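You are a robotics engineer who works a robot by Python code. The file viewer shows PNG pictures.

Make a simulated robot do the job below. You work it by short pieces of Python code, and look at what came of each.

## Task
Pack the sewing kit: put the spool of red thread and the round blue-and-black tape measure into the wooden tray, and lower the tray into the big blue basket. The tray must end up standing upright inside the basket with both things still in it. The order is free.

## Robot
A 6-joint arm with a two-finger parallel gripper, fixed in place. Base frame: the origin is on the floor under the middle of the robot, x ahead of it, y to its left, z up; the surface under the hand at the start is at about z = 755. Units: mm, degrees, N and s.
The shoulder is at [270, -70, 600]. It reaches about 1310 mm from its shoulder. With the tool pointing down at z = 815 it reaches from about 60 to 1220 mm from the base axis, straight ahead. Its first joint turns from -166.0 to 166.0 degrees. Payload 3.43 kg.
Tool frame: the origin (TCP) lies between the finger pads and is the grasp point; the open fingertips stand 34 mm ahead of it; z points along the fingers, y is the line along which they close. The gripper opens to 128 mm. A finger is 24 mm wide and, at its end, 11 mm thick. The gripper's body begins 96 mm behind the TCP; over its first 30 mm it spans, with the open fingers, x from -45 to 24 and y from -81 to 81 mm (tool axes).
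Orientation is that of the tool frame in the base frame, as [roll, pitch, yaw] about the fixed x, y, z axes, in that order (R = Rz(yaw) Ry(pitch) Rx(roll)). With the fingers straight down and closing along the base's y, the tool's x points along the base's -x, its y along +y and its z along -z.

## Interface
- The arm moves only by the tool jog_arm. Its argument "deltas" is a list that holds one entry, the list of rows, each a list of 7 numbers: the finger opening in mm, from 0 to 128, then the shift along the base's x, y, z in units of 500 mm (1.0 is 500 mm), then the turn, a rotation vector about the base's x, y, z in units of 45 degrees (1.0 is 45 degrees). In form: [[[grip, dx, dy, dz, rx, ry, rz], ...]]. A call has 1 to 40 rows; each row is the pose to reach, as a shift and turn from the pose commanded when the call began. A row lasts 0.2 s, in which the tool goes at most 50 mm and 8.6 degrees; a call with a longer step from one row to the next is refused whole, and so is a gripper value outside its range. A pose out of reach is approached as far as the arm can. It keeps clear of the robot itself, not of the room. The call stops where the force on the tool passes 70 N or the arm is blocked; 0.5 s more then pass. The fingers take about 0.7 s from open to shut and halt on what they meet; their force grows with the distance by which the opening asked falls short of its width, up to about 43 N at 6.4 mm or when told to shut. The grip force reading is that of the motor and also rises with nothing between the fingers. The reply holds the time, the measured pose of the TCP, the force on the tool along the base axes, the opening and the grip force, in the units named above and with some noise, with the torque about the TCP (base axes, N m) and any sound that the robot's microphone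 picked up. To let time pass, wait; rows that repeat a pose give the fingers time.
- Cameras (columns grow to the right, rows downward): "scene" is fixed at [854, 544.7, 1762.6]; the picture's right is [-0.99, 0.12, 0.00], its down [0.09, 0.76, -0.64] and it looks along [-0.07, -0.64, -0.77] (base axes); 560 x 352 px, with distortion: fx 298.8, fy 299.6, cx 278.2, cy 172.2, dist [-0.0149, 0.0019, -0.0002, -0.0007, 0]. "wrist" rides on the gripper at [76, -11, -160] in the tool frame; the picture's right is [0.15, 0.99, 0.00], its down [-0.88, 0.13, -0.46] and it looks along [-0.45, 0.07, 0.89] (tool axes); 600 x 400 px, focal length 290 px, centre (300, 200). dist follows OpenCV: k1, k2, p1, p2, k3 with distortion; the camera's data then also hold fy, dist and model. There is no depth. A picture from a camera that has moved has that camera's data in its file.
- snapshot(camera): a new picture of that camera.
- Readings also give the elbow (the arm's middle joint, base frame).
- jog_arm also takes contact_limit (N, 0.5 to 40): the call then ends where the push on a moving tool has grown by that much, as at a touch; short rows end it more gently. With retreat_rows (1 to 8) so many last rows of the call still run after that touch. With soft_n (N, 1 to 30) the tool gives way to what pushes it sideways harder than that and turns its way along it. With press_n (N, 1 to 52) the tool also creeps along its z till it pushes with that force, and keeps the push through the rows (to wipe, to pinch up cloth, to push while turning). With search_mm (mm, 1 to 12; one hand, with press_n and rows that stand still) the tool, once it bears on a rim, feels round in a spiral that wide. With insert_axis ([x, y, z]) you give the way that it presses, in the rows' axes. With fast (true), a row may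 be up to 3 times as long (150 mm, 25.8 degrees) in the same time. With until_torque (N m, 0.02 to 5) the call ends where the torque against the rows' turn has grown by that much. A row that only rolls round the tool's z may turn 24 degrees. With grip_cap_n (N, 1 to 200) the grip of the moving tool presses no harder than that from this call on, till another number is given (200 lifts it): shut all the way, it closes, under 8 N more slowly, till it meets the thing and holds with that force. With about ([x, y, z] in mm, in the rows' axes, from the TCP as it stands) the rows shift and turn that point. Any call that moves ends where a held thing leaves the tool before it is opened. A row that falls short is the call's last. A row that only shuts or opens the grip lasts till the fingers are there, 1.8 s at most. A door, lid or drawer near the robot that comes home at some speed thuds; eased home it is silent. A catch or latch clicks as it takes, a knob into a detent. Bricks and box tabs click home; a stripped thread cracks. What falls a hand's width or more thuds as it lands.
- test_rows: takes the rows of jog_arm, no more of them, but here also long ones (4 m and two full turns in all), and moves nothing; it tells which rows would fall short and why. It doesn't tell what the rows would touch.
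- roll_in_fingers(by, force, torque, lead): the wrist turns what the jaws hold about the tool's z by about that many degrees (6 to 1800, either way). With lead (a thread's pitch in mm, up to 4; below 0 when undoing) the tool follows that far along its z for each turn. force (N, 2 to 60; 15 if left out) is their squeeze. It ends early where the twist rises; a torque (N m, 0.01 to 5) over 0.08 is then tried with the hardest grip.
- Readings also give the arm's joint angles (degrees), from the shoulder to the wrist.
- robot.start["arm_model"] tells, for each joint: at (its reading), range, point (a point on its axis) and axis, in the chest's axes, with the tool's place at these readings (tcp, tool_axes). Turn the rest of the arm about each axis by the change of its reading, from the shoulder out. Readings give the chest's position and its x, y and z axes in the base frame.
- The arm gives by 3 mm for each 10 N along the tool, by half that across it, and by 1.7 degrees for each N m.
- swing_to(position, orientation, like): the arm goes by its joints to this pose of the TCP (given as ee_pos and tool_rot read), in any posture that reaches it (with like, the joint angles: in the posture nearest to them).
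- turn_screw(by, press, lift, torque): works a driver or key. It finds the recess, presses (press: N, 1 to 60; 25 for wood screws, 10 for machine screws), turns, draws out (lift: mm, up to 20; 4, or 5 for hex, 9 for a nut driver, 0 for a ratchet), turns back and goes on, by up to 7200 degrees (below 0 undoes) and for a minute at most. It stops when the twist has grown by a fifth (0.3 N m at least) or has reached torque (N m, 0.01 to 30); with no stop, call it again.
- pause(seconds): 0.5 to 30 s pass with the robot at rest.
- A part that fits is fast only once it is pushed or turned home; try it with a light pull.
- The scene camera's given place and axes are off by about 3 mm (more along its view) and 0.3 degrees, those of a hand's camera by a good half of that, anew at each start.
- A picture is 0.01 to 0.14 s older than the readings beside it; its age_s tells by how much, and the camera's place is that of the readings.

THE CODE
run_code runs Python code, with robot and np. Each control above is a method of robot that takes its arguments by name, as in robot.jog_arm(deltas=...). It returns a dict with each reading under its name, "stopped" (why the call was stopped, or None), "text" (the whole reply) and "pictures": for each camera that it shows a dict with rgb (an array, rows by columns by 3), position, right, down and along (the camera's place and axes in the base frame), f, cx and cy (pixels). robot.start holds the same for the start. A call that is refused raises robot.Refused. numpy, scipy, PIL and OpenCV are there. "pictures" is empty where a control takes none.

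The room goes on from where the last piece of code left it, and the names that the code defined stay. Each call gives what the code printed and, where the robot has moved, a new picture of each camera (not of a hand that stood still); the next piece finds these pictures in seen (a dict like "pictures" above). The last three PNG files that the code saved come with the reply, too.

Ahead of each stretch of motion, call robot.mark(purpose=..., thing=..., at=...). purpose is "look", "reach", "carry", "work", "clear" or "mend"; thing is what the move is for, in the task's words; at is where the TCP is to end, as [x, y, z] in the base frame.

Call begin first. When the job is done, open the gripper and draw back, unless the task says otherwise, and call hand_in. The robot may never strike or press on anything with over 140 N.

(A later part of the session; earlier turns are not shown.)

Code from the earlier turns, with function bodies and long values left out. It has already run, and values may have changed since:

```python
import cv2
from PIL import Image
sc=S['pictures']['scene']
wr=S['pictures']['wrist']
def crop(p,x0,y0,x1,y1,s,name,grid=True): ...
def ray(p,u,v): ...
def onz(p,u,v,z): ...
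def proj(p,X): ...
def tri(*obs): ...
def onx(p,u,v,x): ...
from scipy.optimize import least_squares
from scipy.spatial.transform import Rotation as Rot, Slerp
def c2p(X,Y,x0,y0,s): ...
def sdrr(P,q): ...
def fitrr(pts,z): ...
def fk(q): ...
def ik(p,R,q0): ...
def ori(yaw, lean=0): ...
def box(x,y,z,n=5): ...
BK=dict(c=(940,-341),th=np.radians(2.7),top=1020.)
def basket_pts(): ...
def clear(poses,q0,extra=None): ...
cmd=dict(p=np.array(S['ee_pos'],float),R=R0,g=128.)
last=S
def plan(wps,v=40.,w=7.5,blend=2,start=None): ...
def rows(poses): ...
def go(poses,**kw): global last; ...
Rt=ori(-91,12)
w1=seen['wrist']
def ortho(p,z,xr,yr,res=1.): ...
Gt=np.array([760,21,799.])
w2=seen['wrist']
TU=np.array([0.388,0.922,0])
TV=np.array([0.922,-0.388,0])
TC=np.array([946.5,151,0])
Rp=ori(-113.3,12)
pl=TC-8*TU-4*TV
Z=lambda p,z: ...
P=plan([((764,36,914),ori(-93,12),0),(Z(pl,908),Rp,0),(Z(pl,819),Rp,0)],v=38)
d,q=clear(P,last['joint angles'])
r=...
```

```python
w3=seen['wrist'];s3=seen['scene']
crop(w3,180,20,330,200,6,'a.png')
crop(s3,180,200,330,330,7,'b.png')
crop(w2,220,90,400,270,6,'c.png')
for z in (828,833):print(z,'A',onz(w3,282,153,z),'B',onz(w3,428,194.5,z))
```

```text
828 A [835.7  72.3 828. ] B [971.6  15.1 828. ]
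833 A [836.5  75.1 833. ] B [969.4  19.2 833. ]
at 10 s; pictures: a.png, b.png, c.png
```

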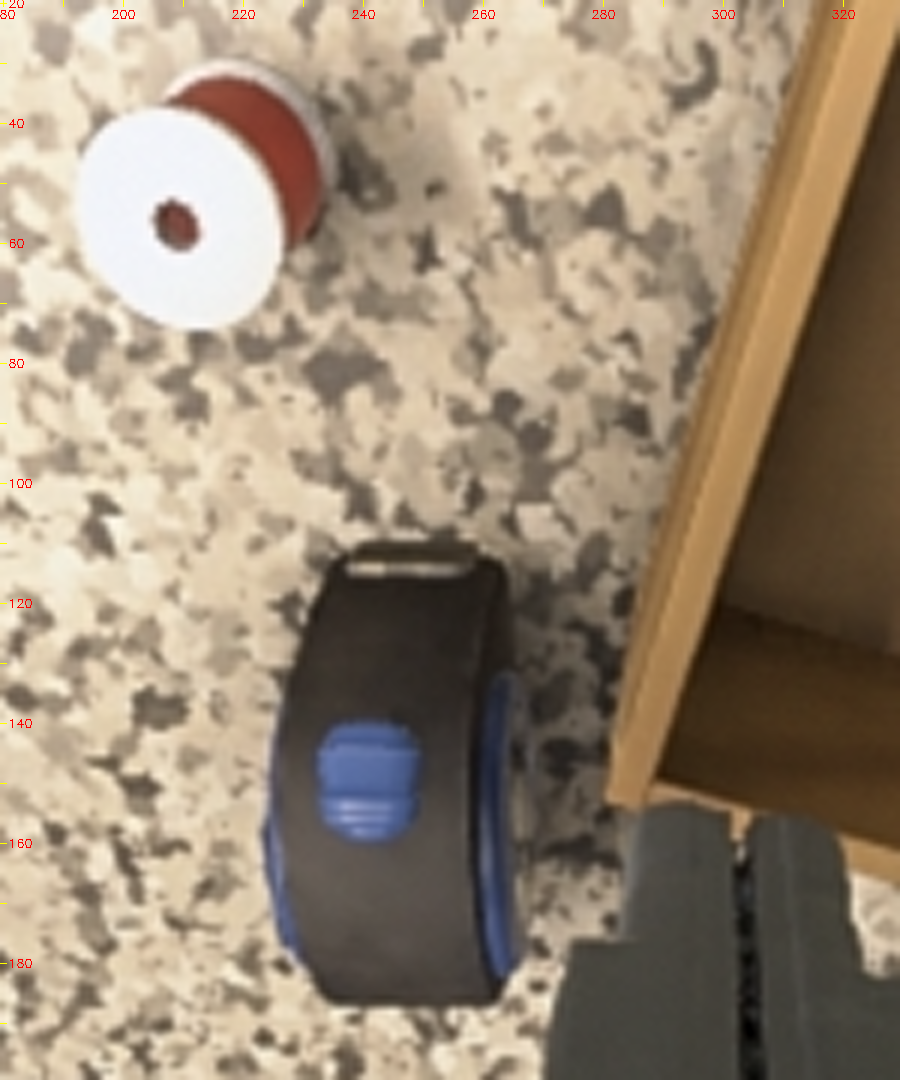

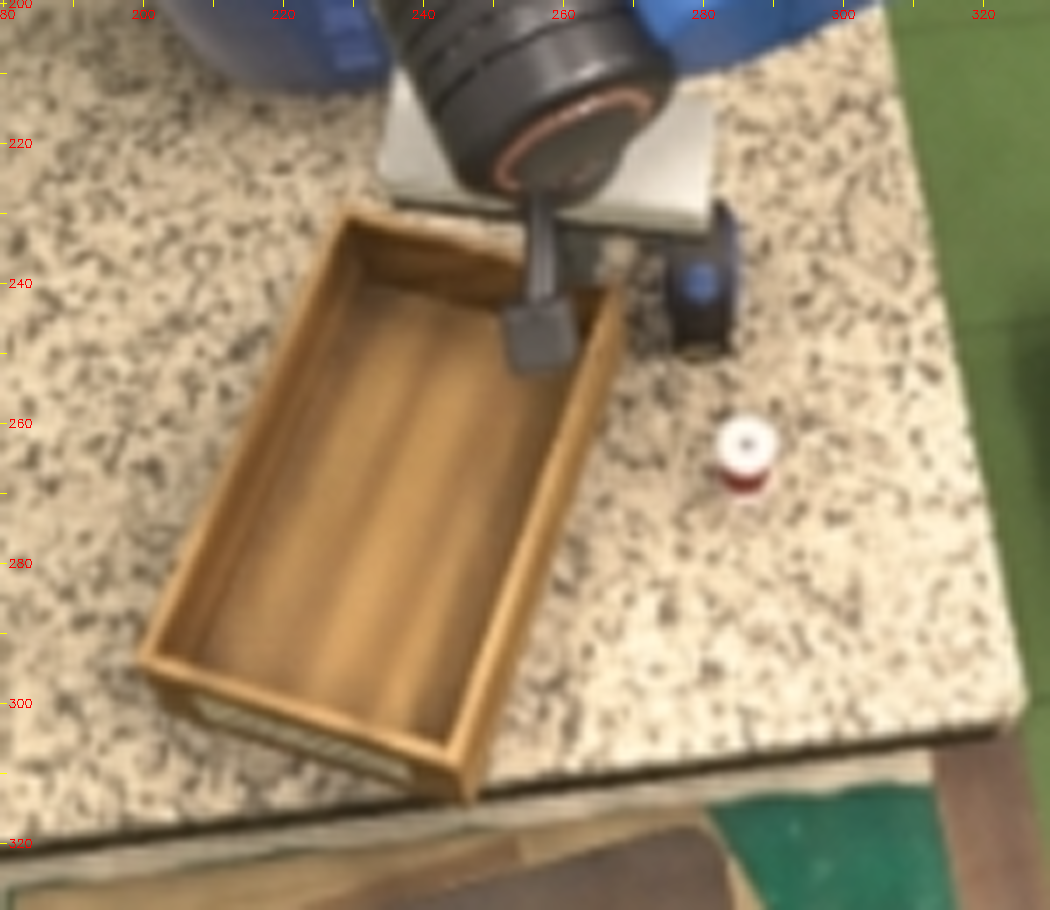

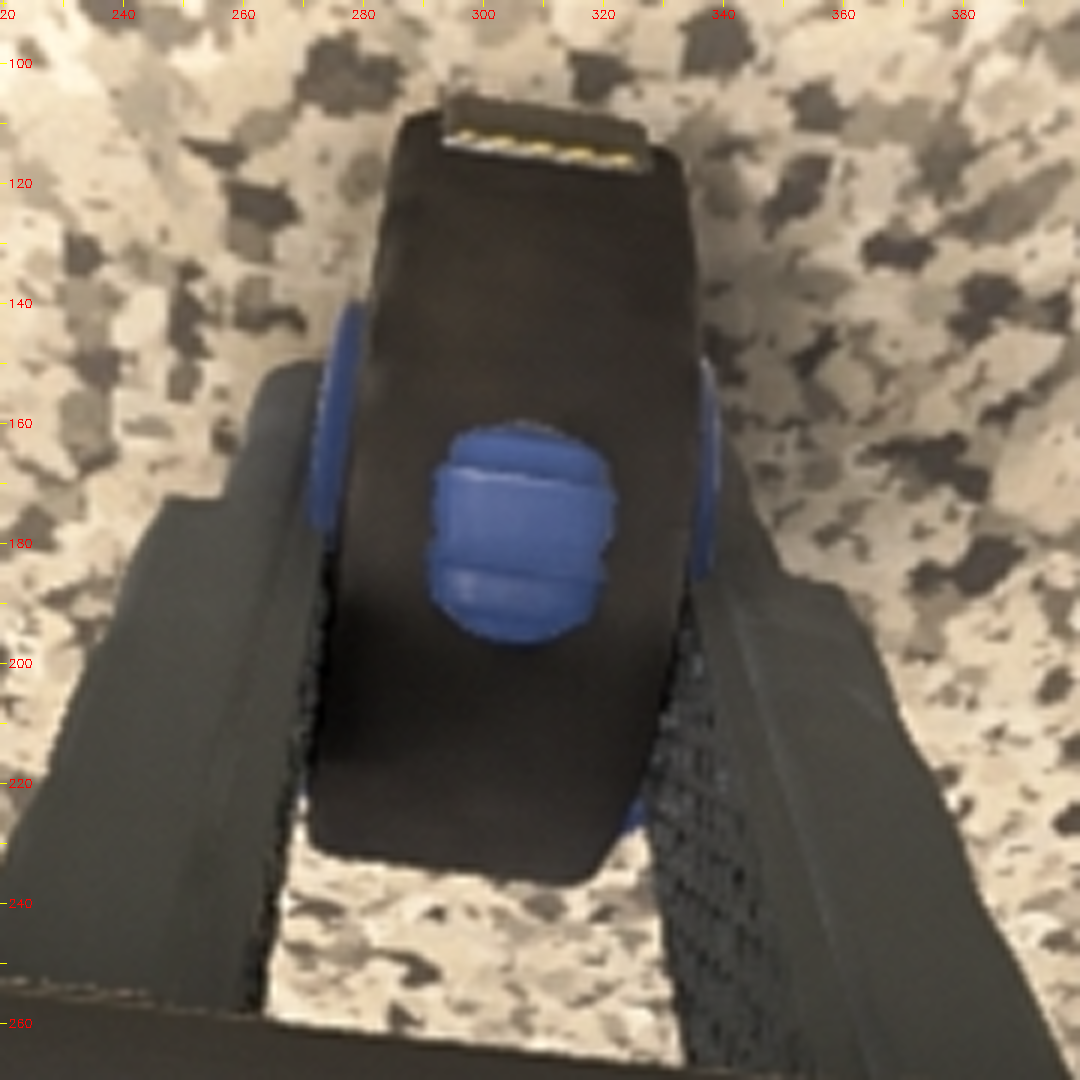

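```python
print('button',tri((s3,279.3,240),(w3,241,149)),onz(w3,241,149.5,820))
f1,f2=onz(w3,235,113,756),onz(w3,263.5,113,756);t1,t2=onz(w3,232,186.5,812),onz(w3,262.5,187,812)
print('foot',f1,f2,'top',t1,t2)
ax=(f1+f2)/2-(t1+t2)/2;print('axis angle',np.degrees(np.arctan2(ax[1],ax[0])))
print('foot edge',np.degrees(np.arctan2(*(f2-f1)[1::-1])),'top edge',np.degrees(np.arctan2(*(t2-t1)[1::-1])))
print('spool top',tri((s3,286,263),(w3,208.5,56.5)))
for z in (790,795,800,805):print(z,onz(w3,208.5,56.5,z),np.linalg.norm(onz(w3,192,53,z)-onz(w3,226.5,58,z)))
B=np.array([onz(w3,u,v,754) for u,v in [(207,35),(211,31),(218,29),(226,32),(232,39),(235,47),(234,54)]])
rr=least_squares(lambda c:np.linalg.norm(B[:,:2]-c[:2],axis=1)-c[2],[780,150,14]);print('spool base',rr.x)
print('A',tri((w3,281,153),(w2,481.5,162),(w1,409.5,113.5)),'B',tri((w3,428,194.5),(w1,537.5,197)))
```

```text
button (array([793.5,  65. , 807.7]), [3.1, 3.1]) [797.3  74.5 820. ]
foot [780.8  84.4 756. ] [811.4  81.8 756. ] top [775.5  28.  812. ] [807.4  24.9 812. ]
axis angle 85.30313490006007
foot edge -4.9009330513152785 top edge -5.530049823776546
spool top (array([783.1, 148.4, 804.3]), [3.1, 3.1])
790 [780.4 148.1 790. ] 28.812899101160887
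795 [782.1 149.  795. ] 28.26843766689857
800 [783.8 150.  800. ] 27.723976232636254
805 [785.5 151.  805. ] 27.17951479837404
spool base [781.6 148.7  14. ]
A (array([834.5,  74.3, 829.9]), [1.0, 0.9, 1.8]) B (array([970.9,  16.8, 828.8]), [0.7, 0.7])
at 10 s; pictures: none, as the robot has not moved
```

```python
Rt=ori(-95,6);Gt=np.array([793.2,47.8,795.]);pre=Gt-Rt.apply([0,0,98])
P=plan([(pre,Rt,53),(Gt,Rt,53)],v=26)
P=[(p,R,53.) for p,R,g in P]
d,q=clear(P,last['joint angles']);print(d.min(0));assert d.min()>25
robot.mark(purpose='mend',thing='tape measure',at=[float(x) for x in Gt])
r=go(P+[(Gt,Rt,0.)],grip_cap_n=200)
```

```text
[66.3 74.6 86.2]
t: 13.0
ee_pos: [792.9, 46.2, 794.6]
tool_rot: [-179.9, 6.2, 84.8]
wrist_force: [0.7, 0.4, -0.3]
ft_torque: [-0.02, 0.03, -0.02]
grip_width: 31.8
grip_force: 42.9
joint angles: [-15.4, 2.5, 0.0, 107.3, -6.1, 72.5, 112.4]
elbow: [335.0, -53.6, 1169.5]
joints allow a turn about the tool's z of: [60.0, -280.0]
chest position: [271.3, -1.1, 598.8]
chest axes: [[1.0, 0.0, -0.0016], [0.0, 1.0, 0.0004], [0.0016, -0.0004, 1.0]] 
stopped: None cmd [793.2  47.8 795. ]
at 13 s; pictures: scene, wrist
```

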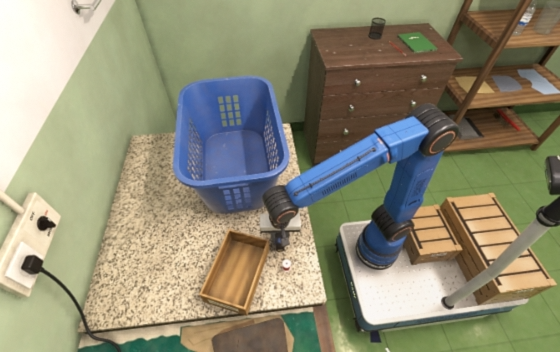

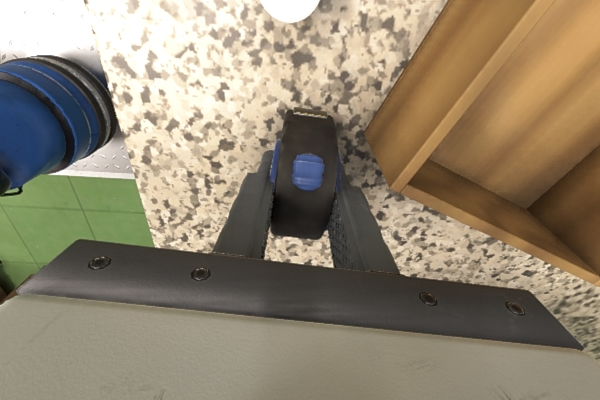

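```python
w4=seen['wrist']
Rp=ori(-112.8,6)
robot.mark(purpose='carry',thing='tape measure',at=[float(x) for x in Z(pl,802)])
r=go(plan([(Gt+[0,0,25],Rt,0)],v=20))
w5=robot.snapshot(camera='wrist')['pictures']['wrist']
Image.fromarray(cv2.resize(np.hstack([w4['rgb'][90:260,240:370],w5['rgb'][90:260,240:370]]),None,fx=4,fy=4,interpolation=cv2.INTER_CUBIC)).save('a.png')
```

```text
t: 14.3
ee_pos: [793.7, 48.1, 819.5]
tool_rot: [-179.9, 6.2, 84.8]
wrist_force: [-0.5, 0.0, -3.5]
ft_torque: [-0.02, 0.02, 0.0]
grip_width: 31.8
grip_force: 42.5
joint angles: [-15.4, 1.9, 0.0, 104.9, -6.0, 75.3, 112.1]
elbow: [333.7, -54.1, 1171.9]
joints allow a turn about the tool's z of: [60.0, -280.0]
chest position: [271.3, -1.1, 598.7]
chest axes: [[1.0, 0.0, -0.0016], [0.0, 1.0, 0.0004], [0.0016, -0.0004, 1.0]] 
stopped: None cmd [793.2  47.8 820. ]
at 14 s; pictures: scene, wrist, a.png
```

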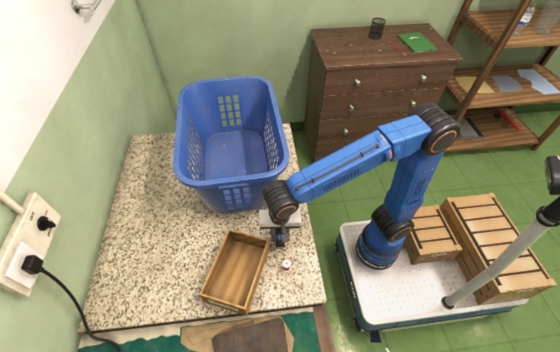

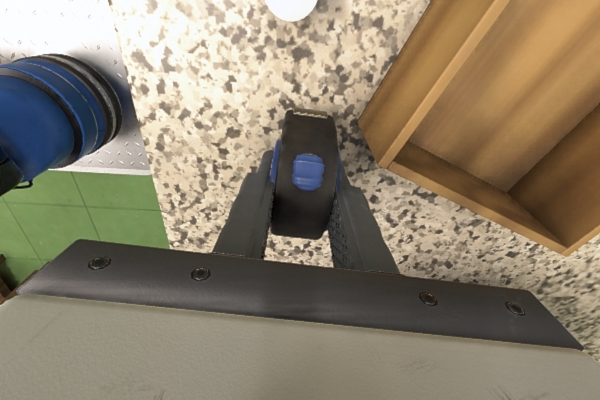

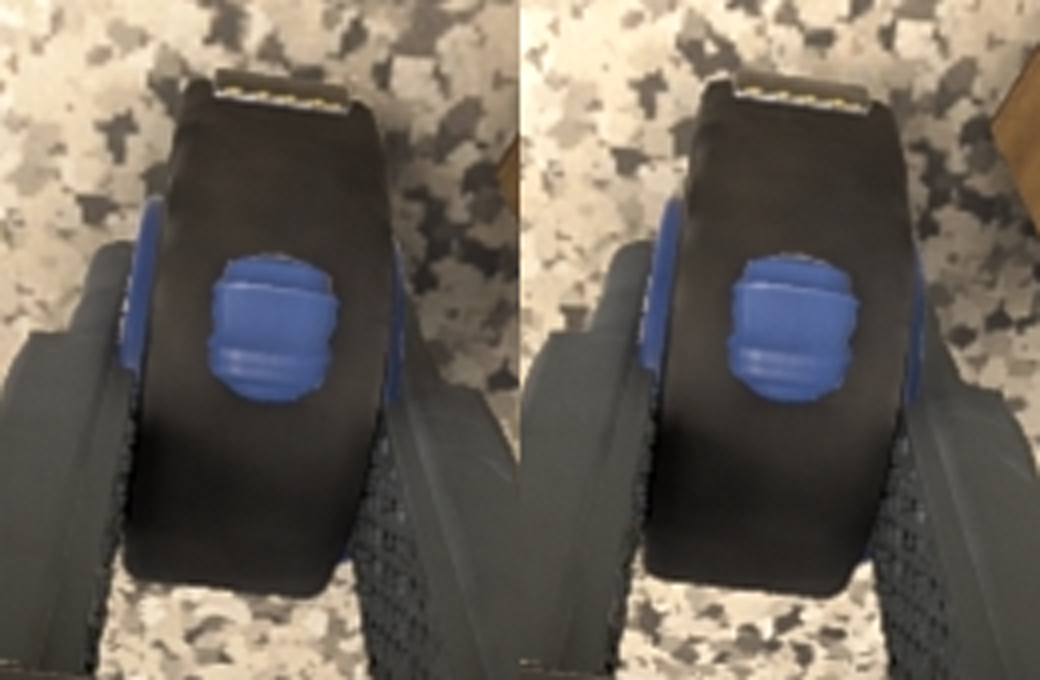

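```python
pl=TC-6*TU-8*TV
P=plan([((792,49,900),ori(-96,6),0),(Z(pl,896),Rp,0),(Z(pl,814),Rp,0)],v=28)
d,q=clear(P,last['joint angles']);print(d.min(0));assert d.min()>25
r=go(P)
if not r['stopped']:
    r=go([(Z(pl,z),Rp,0.) for z in np.arange(811,795,-3.)],contact_limit=3)
```

```text
[58.2 77.4 91.4]
t: 17.7
ee_pos: [935.8, 150.3, 813.0]
tool_rot: [-179.9, 6.3, 67.4]
wrist_force: [-0.7, 0.1, -2.8]
ft_torque: [-0.04, -0.02, -0.04]
grip_width: 31.8
grip_force: 42.8
joint angles: [-20.0, 19.4, 0.0, 82.9, -4.7, 82.0, 133.4]
elbow: [485.9, 11.4, 1125.0]
joints allow a turn about the tool's z of: [30.0, -300.0]
chest position: [271.5, -0.9, 598.7]
chest axes: [[1.0, 0.0, -0.002], [0.0, 1.0, 0.0], [0.002, 0.0, 1.0]] 
stopped: None cmd [936.8 148.6 814. ]
t: 19.5
ee_pos: [936.8, 149.4, 800.9]
tool_rot: [-179.9, 6.3, 67.4]
wrist_force: [0.6, 0.6, -2.5]
ft_torque: [0.02, 0.0, 0.03]
grip_width: 31.8
grip_force: 43.3
joint angles: [-19.9, 19.6, 0.0, 84.1, -4.7, 80.5, 133.5]
elbow: [490.8, 9.9, 1123.8]
joints allow a turn about the tool's z of: [30.0, -300.0]
chest position: [271.5, -0.9, 598.7]
chest axes: [[1.0, 0.0, -0.002], [0.0, 1.0, 0.0], [0.002, 0.0, 1.0]]
stopped in row 6: the force on the tool changed by as much as was asked; the commanded pose now lies on the row's line, as far along as the tool got 
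stopped: stopped in row 6: the force on the tool changed by as much as was asked; the commanded pose now lies on the row's line, as far along as the tool got cmd [936.8 149.4 800.9]
at 19 s; pictures: scene, wrist
```

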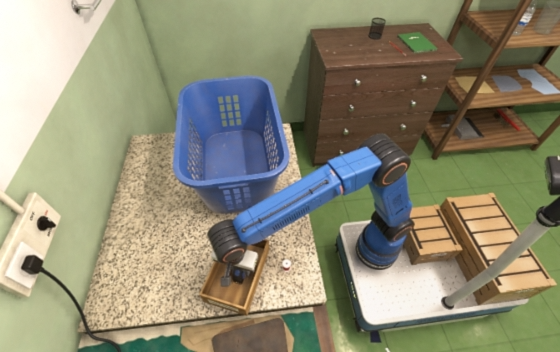

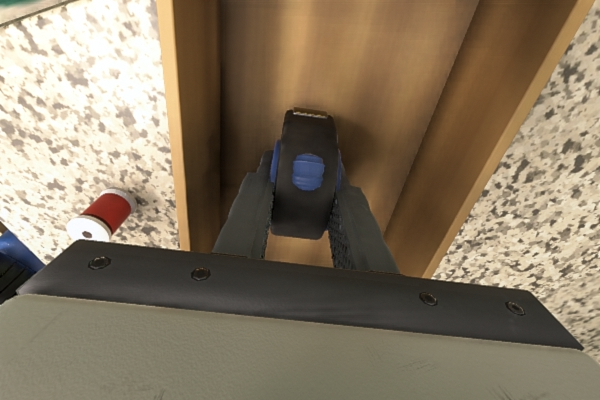

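```python
w6=seen['wrist']
sp,e=tri((w3,208.5,56.5),(w6,89,233));print('spool top',sp,e)
assert np.linalg.norm(sp-[782,149,794])<6
Rs=ori(-112.8,0);Gs=np.array([(sp[0]+782)/2,(sp[1]+149)/2,792.5])
p0=cmd['p'].copy();cmd['R']=Rp
up=p0-Rp.apply([0,0,70])
robot.mark(purpose='clear',thing='tape measure',at=[float(x) for x in up])
r=go([(p0,Rp,54.)]+plan([(up,Rp,54)],v=32,start=(p0,Rp,54.)))
assert not r['stopped']
robot.mark(purpose='reach',thing='spool of red thread',at=[float(x) for x in Gs])
P=plan([(up+[-6,0,22],Rp,54),(Z(Gs,888),Rs,56),(Gs,Rs,56)],v=36)
d,q=clear(P,last['joint angles']);print(d.min(0));assert d.min()>25
r=go(P)
```

```text
spool top [780.9 148.6 791.9] [0.2, 0.2]
t: 21.4
ee_pos: [938.9, 155.5, 870.3]
tool_rot: [-179.8, 6.3, 67.4]
wrist_force: [0.1, -0.2, 0.1]
ft_torque: [0.01, 0.0, -0.01]
grip_width: 53.7
grip_force: 0.0
joint angles: [-20.3, 19.5, 0.0, 76.0, -4.6, 88.8, 133.1]
elbow: [487.7, 12.8, 1124.1]
joints allow a turn about the tool's z of: [30.0, -300.0]
chest position: [271.4, -0.9, 598.7]
chest axes: [[1.0, 0.0, -0.0019], [0.0, 1.0, 0.0], [0.0019, 0.0, 1.0]] 
stopped: None cmd [939.6 156.1 870.5]
[125.6 149.5 156.9]
t: 23.8
ee_pos: [782.6, 149.7, 791.3]
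tool_rot: [179.9, 0.0, 67.1]
wrist_force: [1.1, 0.3, 0.8]
ft_torque: [0.02, 0.0, -0.01]
grip_width: 56.6
grip_force: 0.1
joint angles: [-23.2, 3.8, 0.0, 106.1, -0.1, 70.0, 136.2]
elbow: [345.4, -39.5, 1170.0]
joints allow a turn about the tool's z of: [30.0, -300.0]
chest position: [271.2, -1.0, 598.8]
chest axes: [[1.0, 0.0, -0.0016], [0.0, 1.0, 0.0002], [0.0016, -0.0002, 1.0]] 
stopped: None cmd [781.5 148.8 792.5]
at 24 s; pictures: scene, wrist
```

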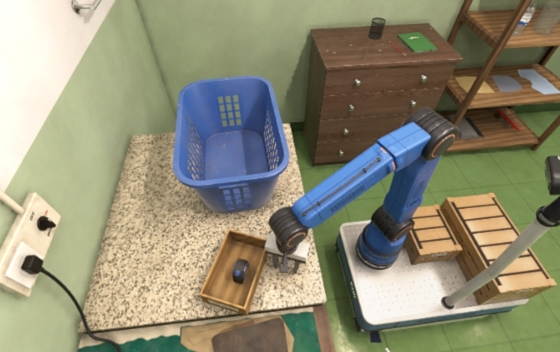

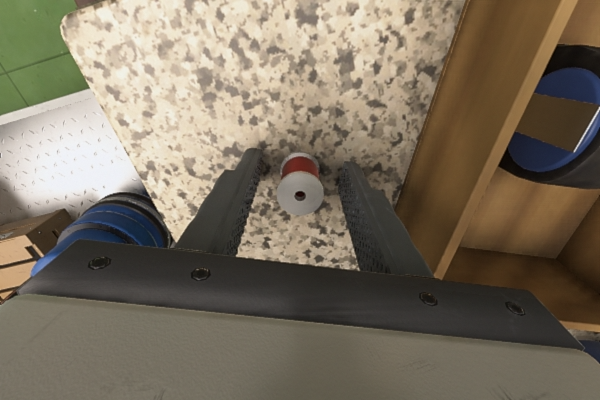

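```python
w7=seen['wrist']
r=go([(cmd['p'].copy(),Rs,0.)],grip_cap_n=32)
assert 20<r['grip_width']<32
ps=TC+68*TU-4*TV
robot.mark(purpose='carry',thing='spool of red thread',at=[float(x) for x in Z(ps,798)])
P=plan([(Z(Gs,893)+[6,2,0],Rs,0),(Z(ps,894),Rs,0),(Z(ps,808),Rs,0)],v=32)
r=go(P)
if not r['stopped']:
    r=go([(Z(ps,z),Rs,0.) for z in np.arange(805.5,794,-2.5)],contact_limit=3)
```

```text
t: 26.0
ee_pos: [782.5, 149.9, 791.4]
tool_rot: [-179.8, 0.1, 67.1]
wrist_force: [-0.8, -0.9, -0.2]
mean force: [0.11, 0.11, 0.13]
ft_torque: [0.0, -0.01, 0.03]
grip_width: 26.7
grip_force: 25.4
joint angles: [-23.2, 3.8, 0.0, 105.9, 0.1, 70.4, 136.1]
elbow: [345.4, -38.0, 1166.0]
joints allow a turn about the tool's z of: [30.0, -300.0]
chest position: [271.3, -1.0, 598.8]
chest axes: [[1.0, 0.0, -0.0016], [0.0, 1.0, 0.0002], [0.0016, -0.0002, 1.0]] 
stopped: None cmd [781.5 148.8 792.5]
t: 29.2
ee_pos: [970.2, 216.1, 807.6]
tool_rot: [-179.8, 0.1, 67.1]
wrist_force: [0.1, -0.1, -0.3]
ft_torque: [0.0, 0.04, 0.0]
grip_width: 26.7
grip_force: 25.5
joint angles: [-22.2, 23.3, 0.0, 77.3, 0.1, 79.5, 135.2]
elbow: [519.7, 30.8, 1109.5]
joints allow a turn about the tool's z of: [30.0, -300.0]
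chest position: [271.5, -0.8, 598.7]
chest axes: [[1.0, 0.0, -0.002], [0.0, 1.0, -0.0002], [0.002, 0.0002, 1.0]] 
stopped: None cmd [969.2 215.2 808. ]
t: 30.9
ee_pos: [970.0, 215.2, 796.8]
tool_rot: [-179.9, 0.2, 67.1]
wrist_force: [0.1, 0.7, -0.4]
ft_torque: [0.01, 0.01, -0.01]
grip_width: 26.7
grip_force: 25.4
joint angles: [-22.2, 23.4, 0.0, 78.5, 0.0, 78.2, 135.2]
elbow: [518.7, 31.7, 1107.0]
joints allow a turn about the tool's z of: [30.0, -300.0]
chest position: [271.5, -0.8, 598.7]
chest axes: [[1.0, 0.0, -0.0019], [0.0, 1.0, -0.0001], [0.0019, 0.0001, 1.0]]
stopped in row 5: the force on the tool changed by as much as was asked; the commanded pose now lies on the row's line, as far along as the tool got 
stopped: stopped in row 5: the force on the tool changed by as much as was asked; the commanded pose now lies on the row's line, as far along as the tool got cmd [970.  215.2 796.8]
at 31 s; pictures: scene, wrist
```

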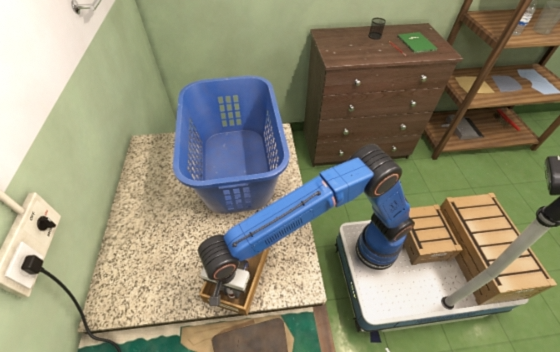

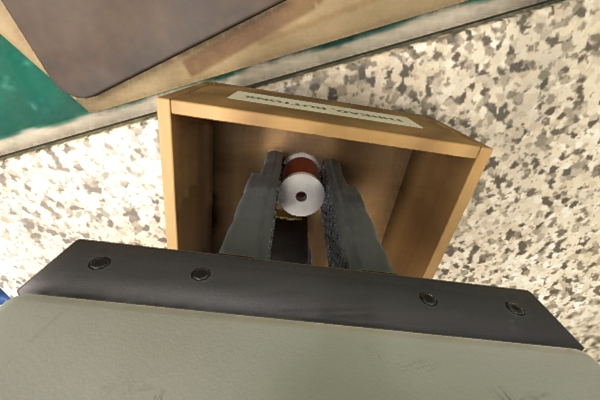

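```python
w8=seen['wrist']
A=np.array([834.5,74.3,829]);Bc=np.array([970.9,16.8,829])
C=onz(w8,157,97,829);D=onz(w8,492,148.5,829);print(C,D,onz(w8,172,113,829))
print('len',np.linalg.norm(C-A),np.linalg.norm(D-Bc),'ang',np.degrees(np.arctan2(*(C-A)[:2])),np.degrees(np.arctan2(*(D-Bc)[:2])),'centre',(A+Bc+C+D)/4)
loc=lambda X:np.array([(X-TC)@TU,(X-TC)@TV])
for u,v in [(157,0),(171,0),(179,248),(189.5,248)]:print(loc(onz(w6,u,v,829)))
print(loc(A),loc(C),loc(Bc),loc(D))
# finger thickness vs height, from the wrist picture (outer edge on the camera-side face x=+12)
Rm=Rot.from_euler('xyz',last['tool_rot'],degrees=True);pm=np.array(last['ee_pos'])
for u,v in [(267,153),(261,173),(251,174),(235,215),(220,252),(337,160),(346,185),(358,187),(390,270)]:
    o,d=ray(w8,u,v);o=Rm.inv().apply(o-pm);d=Rm.inv().apply(d);print((u,v),o+d*(12-o[0])/d[0])
```

```text
[927.3 288.2 829. ] [1063.4  230.2  829. ] [930.4 280.7 829. ]
len 233.16298689146 232.5892301568573 ang 23.442662980763796 23.42961132316754 centre [949.  152.4 829. ]
[ 83.8 -71.1]
[ 84.5 -66.3]
[-33.  -72.6]
[-32.1 -66.7]
[-114.2  -73.5] [119. -71.] [-114.3   74.6] [118.4  77. ]
(267, 153) [ 12.  -24.5  30. ]
(261, 173) [ 12.  -24.2  -6.2]
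(251, 174) [ 12.  -29.3  -9.6]
(235, 215) [ 12.  -29.1 -55. ]
(220, 252) [ 12.  -29.1 -80. ]
(337, 160) [12.  24.6 36.3]
(346, 185) [12.  25.  -6.8]
(358, 187) [12.  32.  -7.3]
(390, 270) [ 12.   30.8 -78.9]
at 31 s; pictures: none, as the robot has not moved
```

```python
p0=cmd['p'].copy();cmd['R']=Rs
up=p0+[0,0,62]
robot.mark(purpose='clear',thing='spool of red thread',at=[float(x) for x in up])
r=go([(p0,Rs,44.)]+plan([(up,Rs,44)],v=30,start=(p0,Rs,44.)))
assert not r['stopped']
Rw=ori(-113.3,0);Gw=Z(TC-1*TU-69.3*TV,814)
robot.mark(purpose='reach',thing='wooden tray',at=[float(x) for x in Gw])
P=plan([(up+[-5,0,28],Rs,40),(Z(Gw,890),Rw,32),(Gw,Rw,32)],v=28)
r=go(P)
```

```text
t: 33.0
ee_pos: [970.7, 215.6, 858.3]
tool_rot: [179.8, 0.0, 67.0]
wrist_force: [0.7, 0.9, -0.7]
ft_torque: [0.02, -0.02, 0.01]
grip_width: 44.3
grip_force: 0.0
joint angles: [-22.3, 22.9, 0.0, 72.0, -0.2, 84.9, 135.3]
elbow: [514.3, 29.8, 1111.5]
joints allow a turn about the tool's z of: [30.0, -300.0]
chest position: [271.5, -0.8, 598.7]
chest axes: [[1.0, 0.0, -0.002], [0.0, 1.0, -0.0001], [0.002, 0.0001, 1.0]] 
stopped: None cmd [970.  215.2 858.8]
t: 35.1
ee_pos: [881.1, 176.4, 813.6]
tool_rot: [179.8, 0.0, 66.6]
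wrist_force: [0.8, 1.5, -0.6]
ft_torque: [-0.05, -0.02, 0.0]
grip_width: 31.9
grip_force: 0.0
joint angles: [-22.1, 13.0, 0.0, 91.6, -0.2, 75.1, 135.5]
elbow: [428.9, -6.5, 1143.9]
joints allow a turn about the tool's z of: [30.0, -300.0]
chest position: [271.4, -0.9, 598.7]
chest axes: [[1.0, -0.0001, -0.0018], [0.0001, 1.0, 0.0], [0.0018, 0.0, 1.0]] 
stopped: None cmd [882.2 177.  814. ]
at 35 s; pictures: scene, wrist
```

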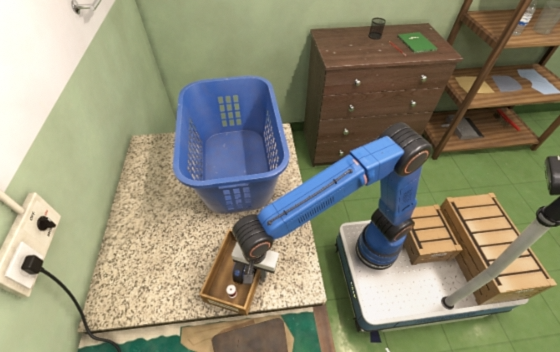

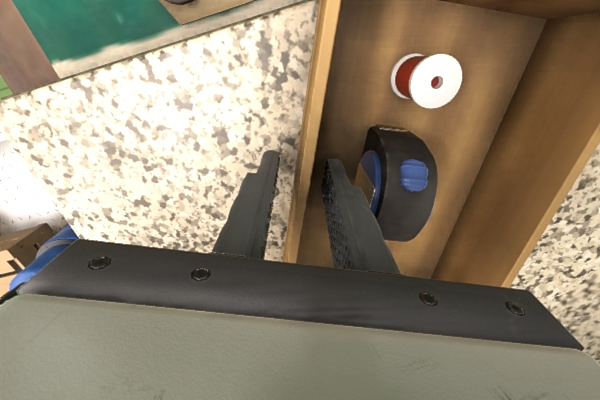

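```python
r=go([(cmd['p'].copy(),Rw,0.)],grip_cap_n=200)
w9=robot.snapshot(camera='wrist')['pictures']['wrist']
assert 2<r['grip_width']<10
Rb=ori(-87.3,0);Gb=np.array([897,-335,818.])
robot.mark(purpose='carry',thing='wooden tray',at=[float(x) for x in Gb])
r=go(plan([(Gw+[0,0,25],Rw,0)],v=16))
w10=robot.snapshot(camera='wrist')['pictures']['wrist']
Image.fromarray(cv2.resize(np.hstack([w9['rgb'][:290,260:],w10['rgb'][:290,260:]]),None,fx=2,fy=2,interpolation=cv2.INTER_CUBIC)).save('a.png')
TRAY=box((-114,120),(-4,146),(-15,63),9)
for y in (-290,-335,-380):print(y,clear([(np.array([897,y,817.]),Rb,6)],last['joint angles'],TRAY)[0])
```

```text
t: 36.1
ee_pos: [881.5, 176.6, 814.0]
tool_rot: [-179.9, 0.0, 66.8]
wrist_force: [-1.0, 0.9, -0.1]
mean force: [-0.4, -0.23, 0.24]
ft_torque: [-0.65, 0.02, -0.06]
grip_width: 5.5
grip_force: 42.7
joint angles: [-22.0, 13.1, 0.0, 91.4, 0.0, 75.3, 135.3]
elbow: [432.0, -2.5, 1147.8]
joints allow a turn about the tool's z of: [30.0, -300.0]
chest position: [271.3, -0.9, 598.7]
chest axes: [[1.0, 0.0, -0.0018], [0.0, 1.0, 0.0], [0.0018, 0.0, 1.0]] 
stopped: None cmd [882.2 177.  814. ]
t: 37.5
ee_pos: [880.9, 176.2, 836.8]
tool_rot: [-179.8, 0.2, 66.7]
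wrist_force: [0.1, 0.2, -6.3]
ft_torque: [0.11, 0.39, -0.03]
grip_width: 5.5
grip_force: 43.5
joint angles: [-22.0, 13.0, 0.0, 88.9, -0.1, 78.4, 135.4]
elbow: [427.8, -4.3, 1148.1]
joints allow a turn about the tool's z of: [30.0, -300.0]
chest position: [271.5, -0.9, 598.6]
chest axes: [[1.0, 0.0, -0.002], [0.0, 1.0, -0.0001], [0.002, 0.0001, 1.0]] 
stopped: None cmd [882.2 177.  839. ]
-290 [[37.2 87.1 37.3 29.1]]
-335 [[35.1 83.4 35.6 33.7]]
-380 [[33.  79.9 33.8 35.8]]
at 37 s; pictures: scene, wrist, a.png
```

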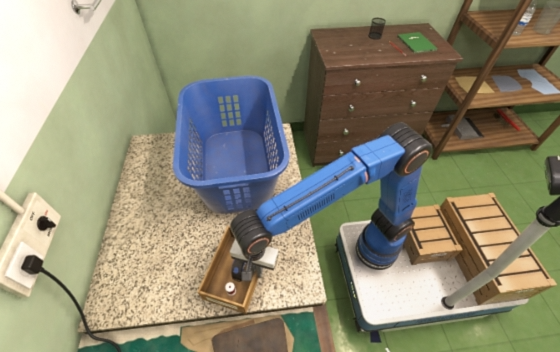

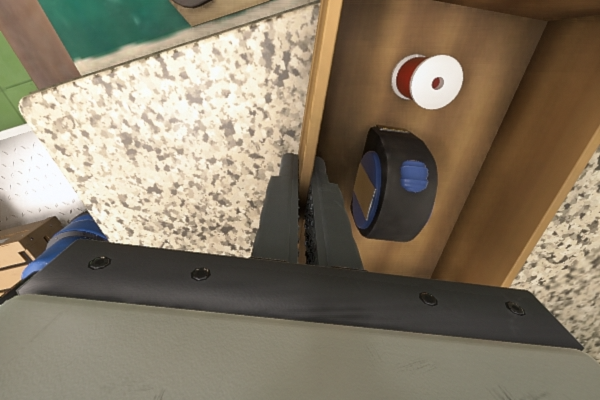

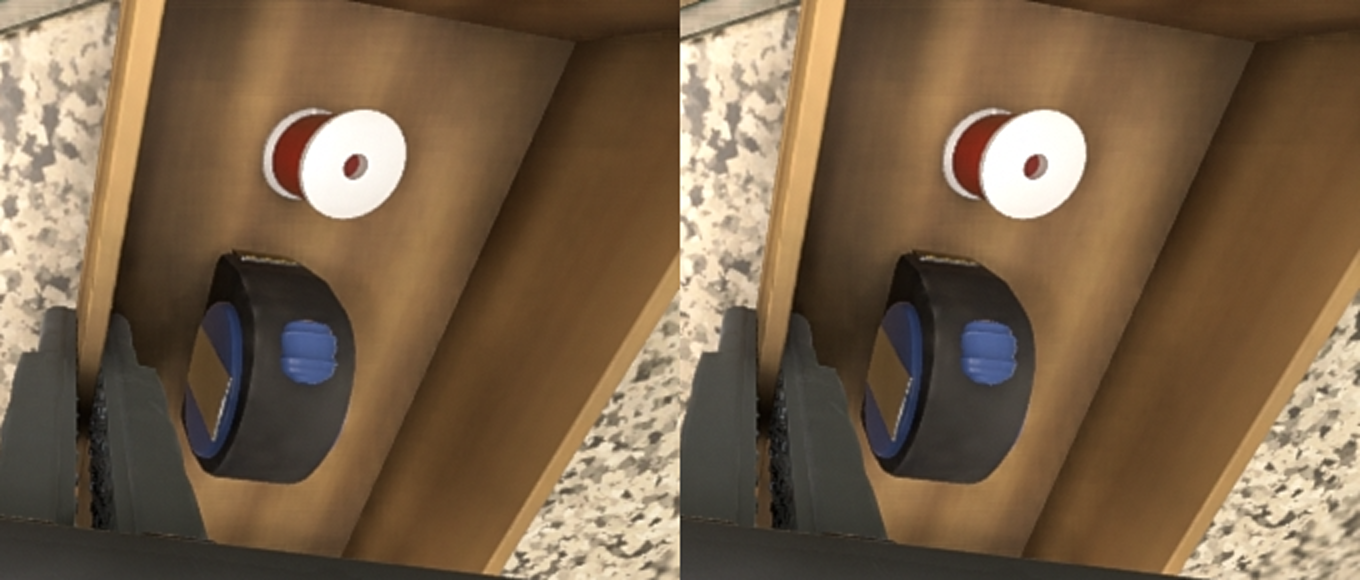

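```python
P=plan([((876,135,1125),ori(-98),0),((897,-335,1122),Rb,0),((897,-335,1040),Rb,0)],v=29,blend=4)
d,q=clear(P,last['joint angles'],TRAY);print(len(P),d.min(0))
t=robot.test_rows(deltas=rows(P))['text'];print(t)
assert d.min()>28 and 'every row is in reach' in t
r=go(P)
```

```text
34 [ 69.6 174.3 160.4  40. ]
every row is in reach
t: 44.6
ee_pos: [895.2, -335.9, 1038.4]
tool_rot: [179.9, 0.4, 92.6]
wrist_force: [0.3, 0.0, -5.8]
ft_torque: [-0.03, 0.37, 0.0]
grip_width: 5.5
grip_force: 42.6
joint angles: [22.9, 17.2, 0.0, 59.0, -0.3, 103.4, 64.4]
elbow: [465.8, -152.1, 1135.6]
joints allow a turn about the tool's z of: [100.0, -230.0]
chest position: [270.9, -0.4, 599.1]
chest axes: [[1.0, -0.0001, -0.002], [0.0001, 1.0, 0.0016], [0.002, -0.0016, 1.0]] 
stopped: None cmd [ 897. -335. 1040.]
at 45 s; pictures: scene, wrist
```

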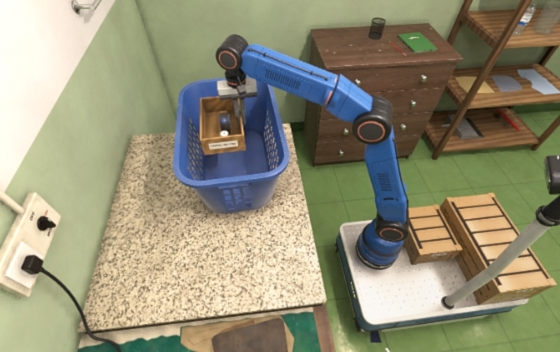

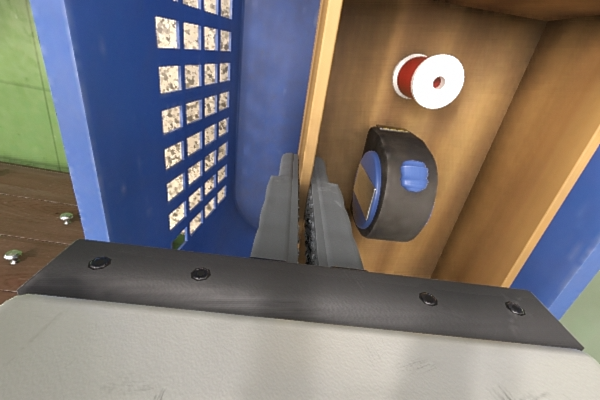

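```python
w11=seen['wrist']
c_,s_=np.cos(BK['th']),np.sin(BK['th'])
bl=lambda X:np.array([(X[0]-940)*c_+(X[1]+341)*s_,-(X[0]-940)*s_+(X[1]+341)*c_])
for z in (1000,1010,1020,1030):
    print(z,'L outer',bl(onz(w11,32,0,z)),bl(onz(w11,84,238,z)),'L inner',bl(onz(w11,61,0,z)),bl(onz(w11,109,238,z)),'R inner',bl(onz(w11,543,290,z)),'R outer',bl(onz(w11,563,312,z)),bl(onz(w11,599,263,z)))
print('floor edge',bl(onz(w11,238,100,757)),bl(onz(w11,236,195,757)))
crop(w11,480,130,600,340,5,'a.png');crop(w11,20,0,300,260,4,'b.png')
```

```text
1000 L outer [-208.8   86.9] [-211.3  -77.8] L inner [-192.7   89.3] [-190.9  -74.8] R inner [193.9 -76.9] R outer [ 228.1 -100.8] [225.5 -40.5]
1010 L outer [-201.1   86.8] [-203.4  -69.6] L inner [-185.7   89.1] [-184.1  -66.8] R inner [181.3 -68.8] R outer [213.8 -91.4] [211.3 -34.2]
1020 L outer [-193.4   86.7] [-195.6  -61.4] L inner [-178.8   88.9] [-177.3  -58.7] R inner [168.7 -60.6] R outer [199.4 -82. ] [197.1 -27.9]
1030 L outer [-185.6   86.6] [-187.7  -53.2] L inner [-171.9   88.6] [-170.4  -50.7] R inner [156.1 -52.4] R outer [185.1 -72.7] [182.9 -21.5]
floor edge [-134.5    6.8] [-130.4 -148.3]
at 45 s; pictures: a.png, b.png
```

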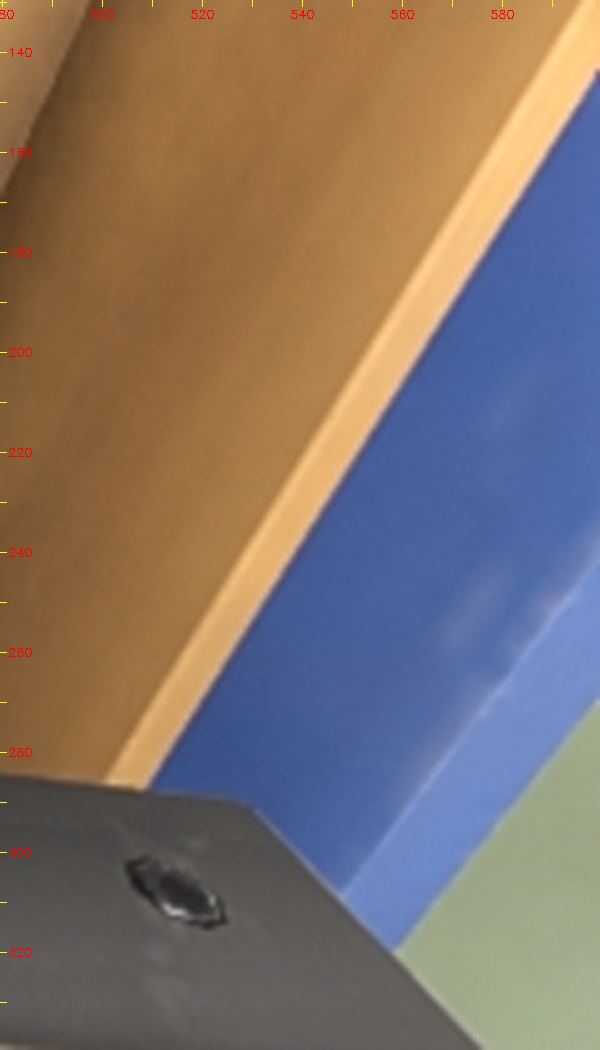

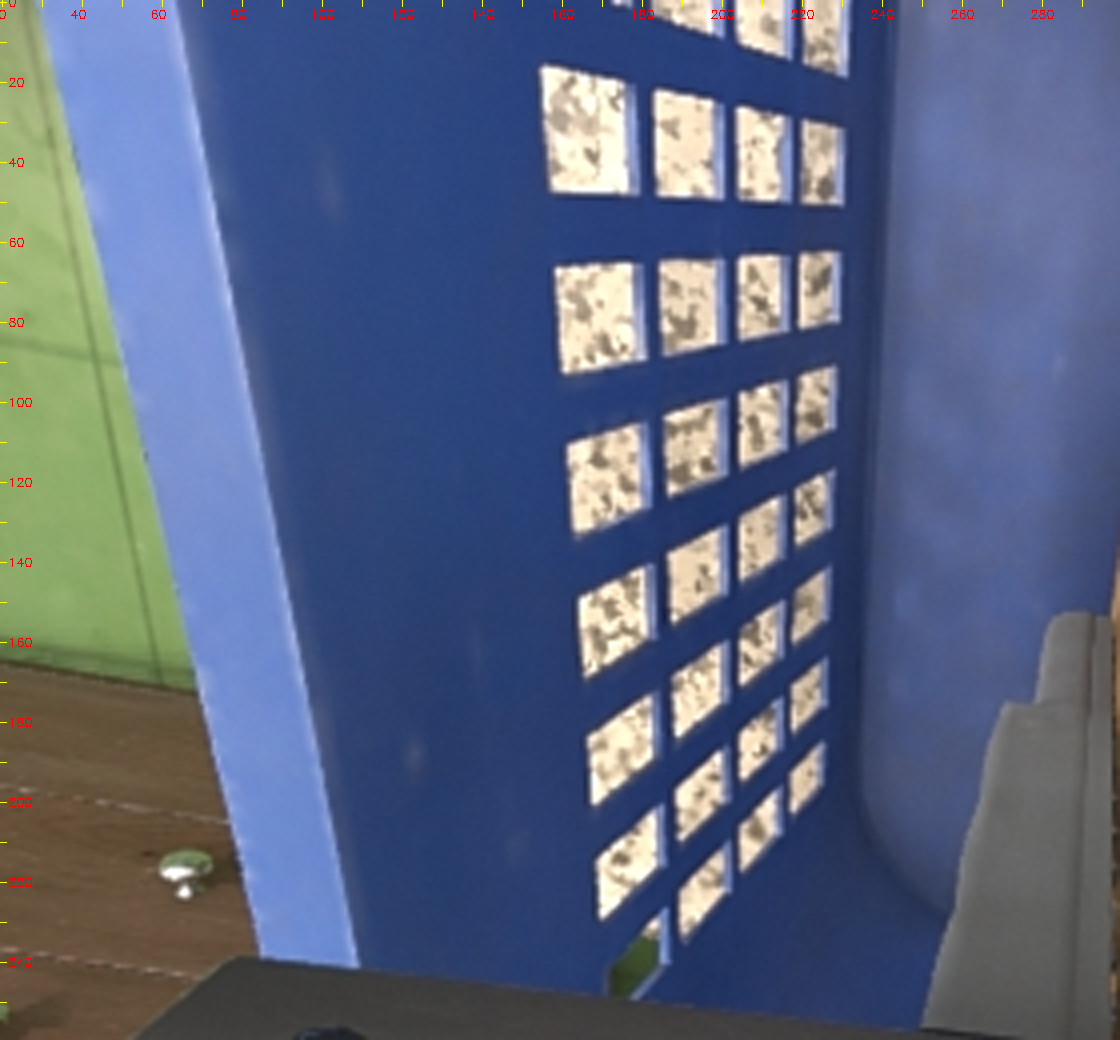

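```python
r=go(plan([((897,-335,838),Rb,0)],v=28,blend=3))
if not r['stopped'] and r['wrist_force'][2]<-4:
    r=go([(np.array([897,-335,z]),Rb,0.) for z in np.arange(835,807,-3.)],contact_limit=6)
```

```text
t: 47.4
ee_pos: [896.0, -335.8, 837.1]
tool_rot: [180.0, 0.0, 92.6]
wrist_force: [1.2, 0.2, -4.7]
ft_torque: [-0.04, 0.37, 0.0]
grip_width: 5.5
grip_force: 42.8
joint angles: [23.0, 14.9, 0.0, 86.2, 0.0, 78.8, 64.4]
elbow: [445.8, -141.2, 1142.4]
joints allow a turn about the tool's z of: [100.0, -230.0]
chest position: [270.9, -0.3, 599.1]
chest axes: [[1.0, 0.0, -0.002], [0.0, 1.0, 0.0015], [0.002, -0.0015, 1.0]] 
stopped: None cmd [ 897. -335.  838.]
t: 49.8
ee_pos: [894.9, -336.5, 819.1]
tool_rot: [179.9, 0.1, 92.6]
wrist_force: [-0.1, 0.0, -5.0]
ft_torque: [-0.17, 0.38, -0.05]
grip_width: 5.5
grip_force: 42.6
joint angles: [23.0, 15.0, 0.0, 88.3, -0.1, 76.4, 64.4]
elbow: [447.3, -144.7, 1140.2]
joints allow a turn about the tool's z of: [100.0, -230.0]
chest position: [270.9, -0.3, 599.2]
chest axes: [[1.0, 0.0, -0.002], [0.0, 1.0, 0.0015], [0.002, -0.0015, 1.0]]
stopped in row 9: the force on the tool changed by as much as was asked; the commanded pose now lies on the row's line, as far along as the tool got 
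stopped: stopped in row 9: the force on the tool changed by as much as was asked; the commanded pose now lies on the row's line, as far along as the tool got cmd [ 894.9 -336.5  819.1]
at 50 s; pictures: scene, wrist
```

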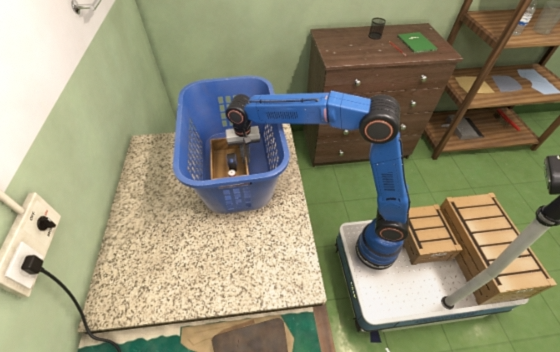

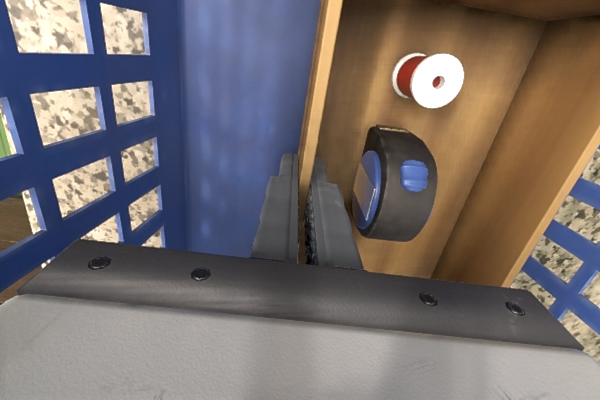

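```python
cmd['R']=Rb
p0=cmd['p']+[0,0,-1.5]
end=np.array([850,-320,1110.])
robot.mark(purpose='clear',thing='wooden tray',at=[float(x) for x in end])
P=[(p0,Rb,0.),(p0,Rb,28.)]+plan([(Z(p0,1070),Rb,28),(end,Rb,70)],v=38,start=(p0,Rb,28.))
d,q=clear(P,last['joint angles']);print(d.min(0));assert d.min()>25
r=go(P)
s=robot.snapshot(camera='scene')['pictures']['scene']
crop(s,160,60,340,230,6,'b.png')
```

```text
[32.9 81.4 35.7]
t: 53.1
ee_pos: [849.9, -318.6, 1108.7]
tool_rot: [179.8, 0.1, 92.7]
wrist_force: [0.9, -0.3, 0.4]
ft_torque: [-0.02, -0.03, -0.01]
grip_width: 70.3
grip_force: 0.2
joint angles: [23.1, 14.9, 0.0, 53.5, 0.0, 111.3, 64.2]
elbow: [445.0, -145.0, 1144.0]
joints allow a turn about the tool's z of: [100.0, -230.0]
chest position: [270.7, -0.2, 599.2]
chest axes: [[1.0, 0.0, -0.0017], [0.0, 1.0, 0.0013], [0.0017, -0.0013, 1.0]] 
stopped: None cmd [ 850. -320. 1110.]
at 53 s; pictures: scene, wrist, b.png
```

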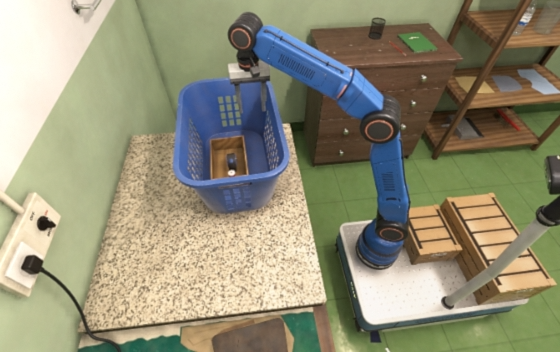

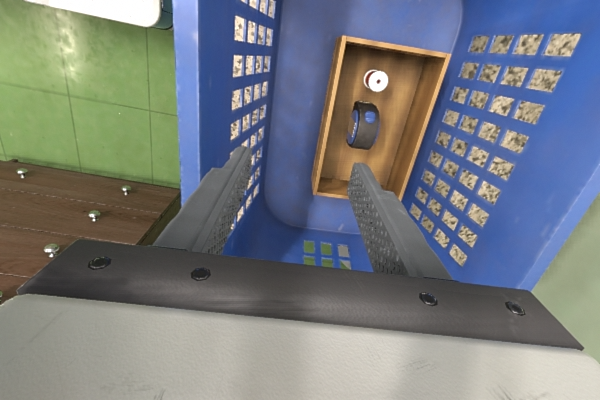

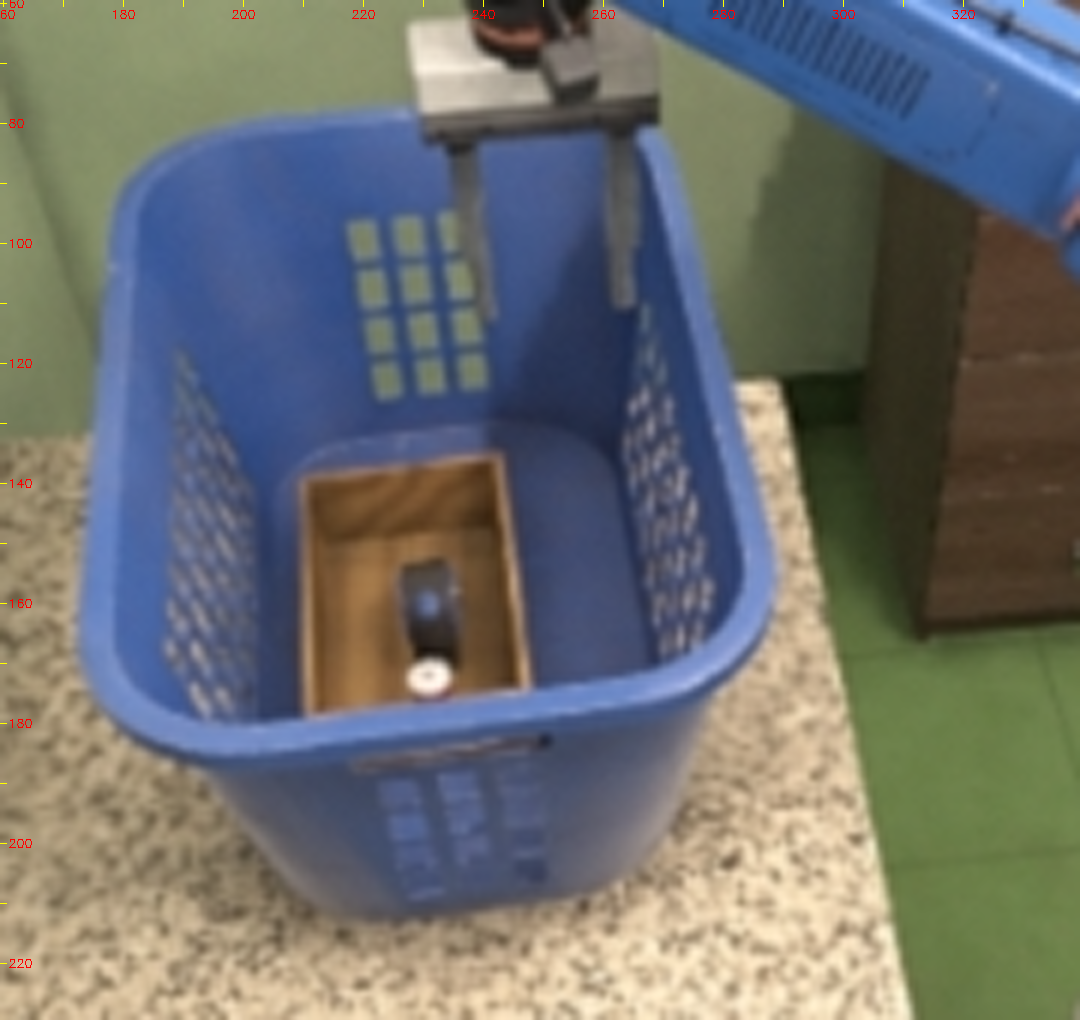

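Request:
hand_in()

```text
Handed in.
```

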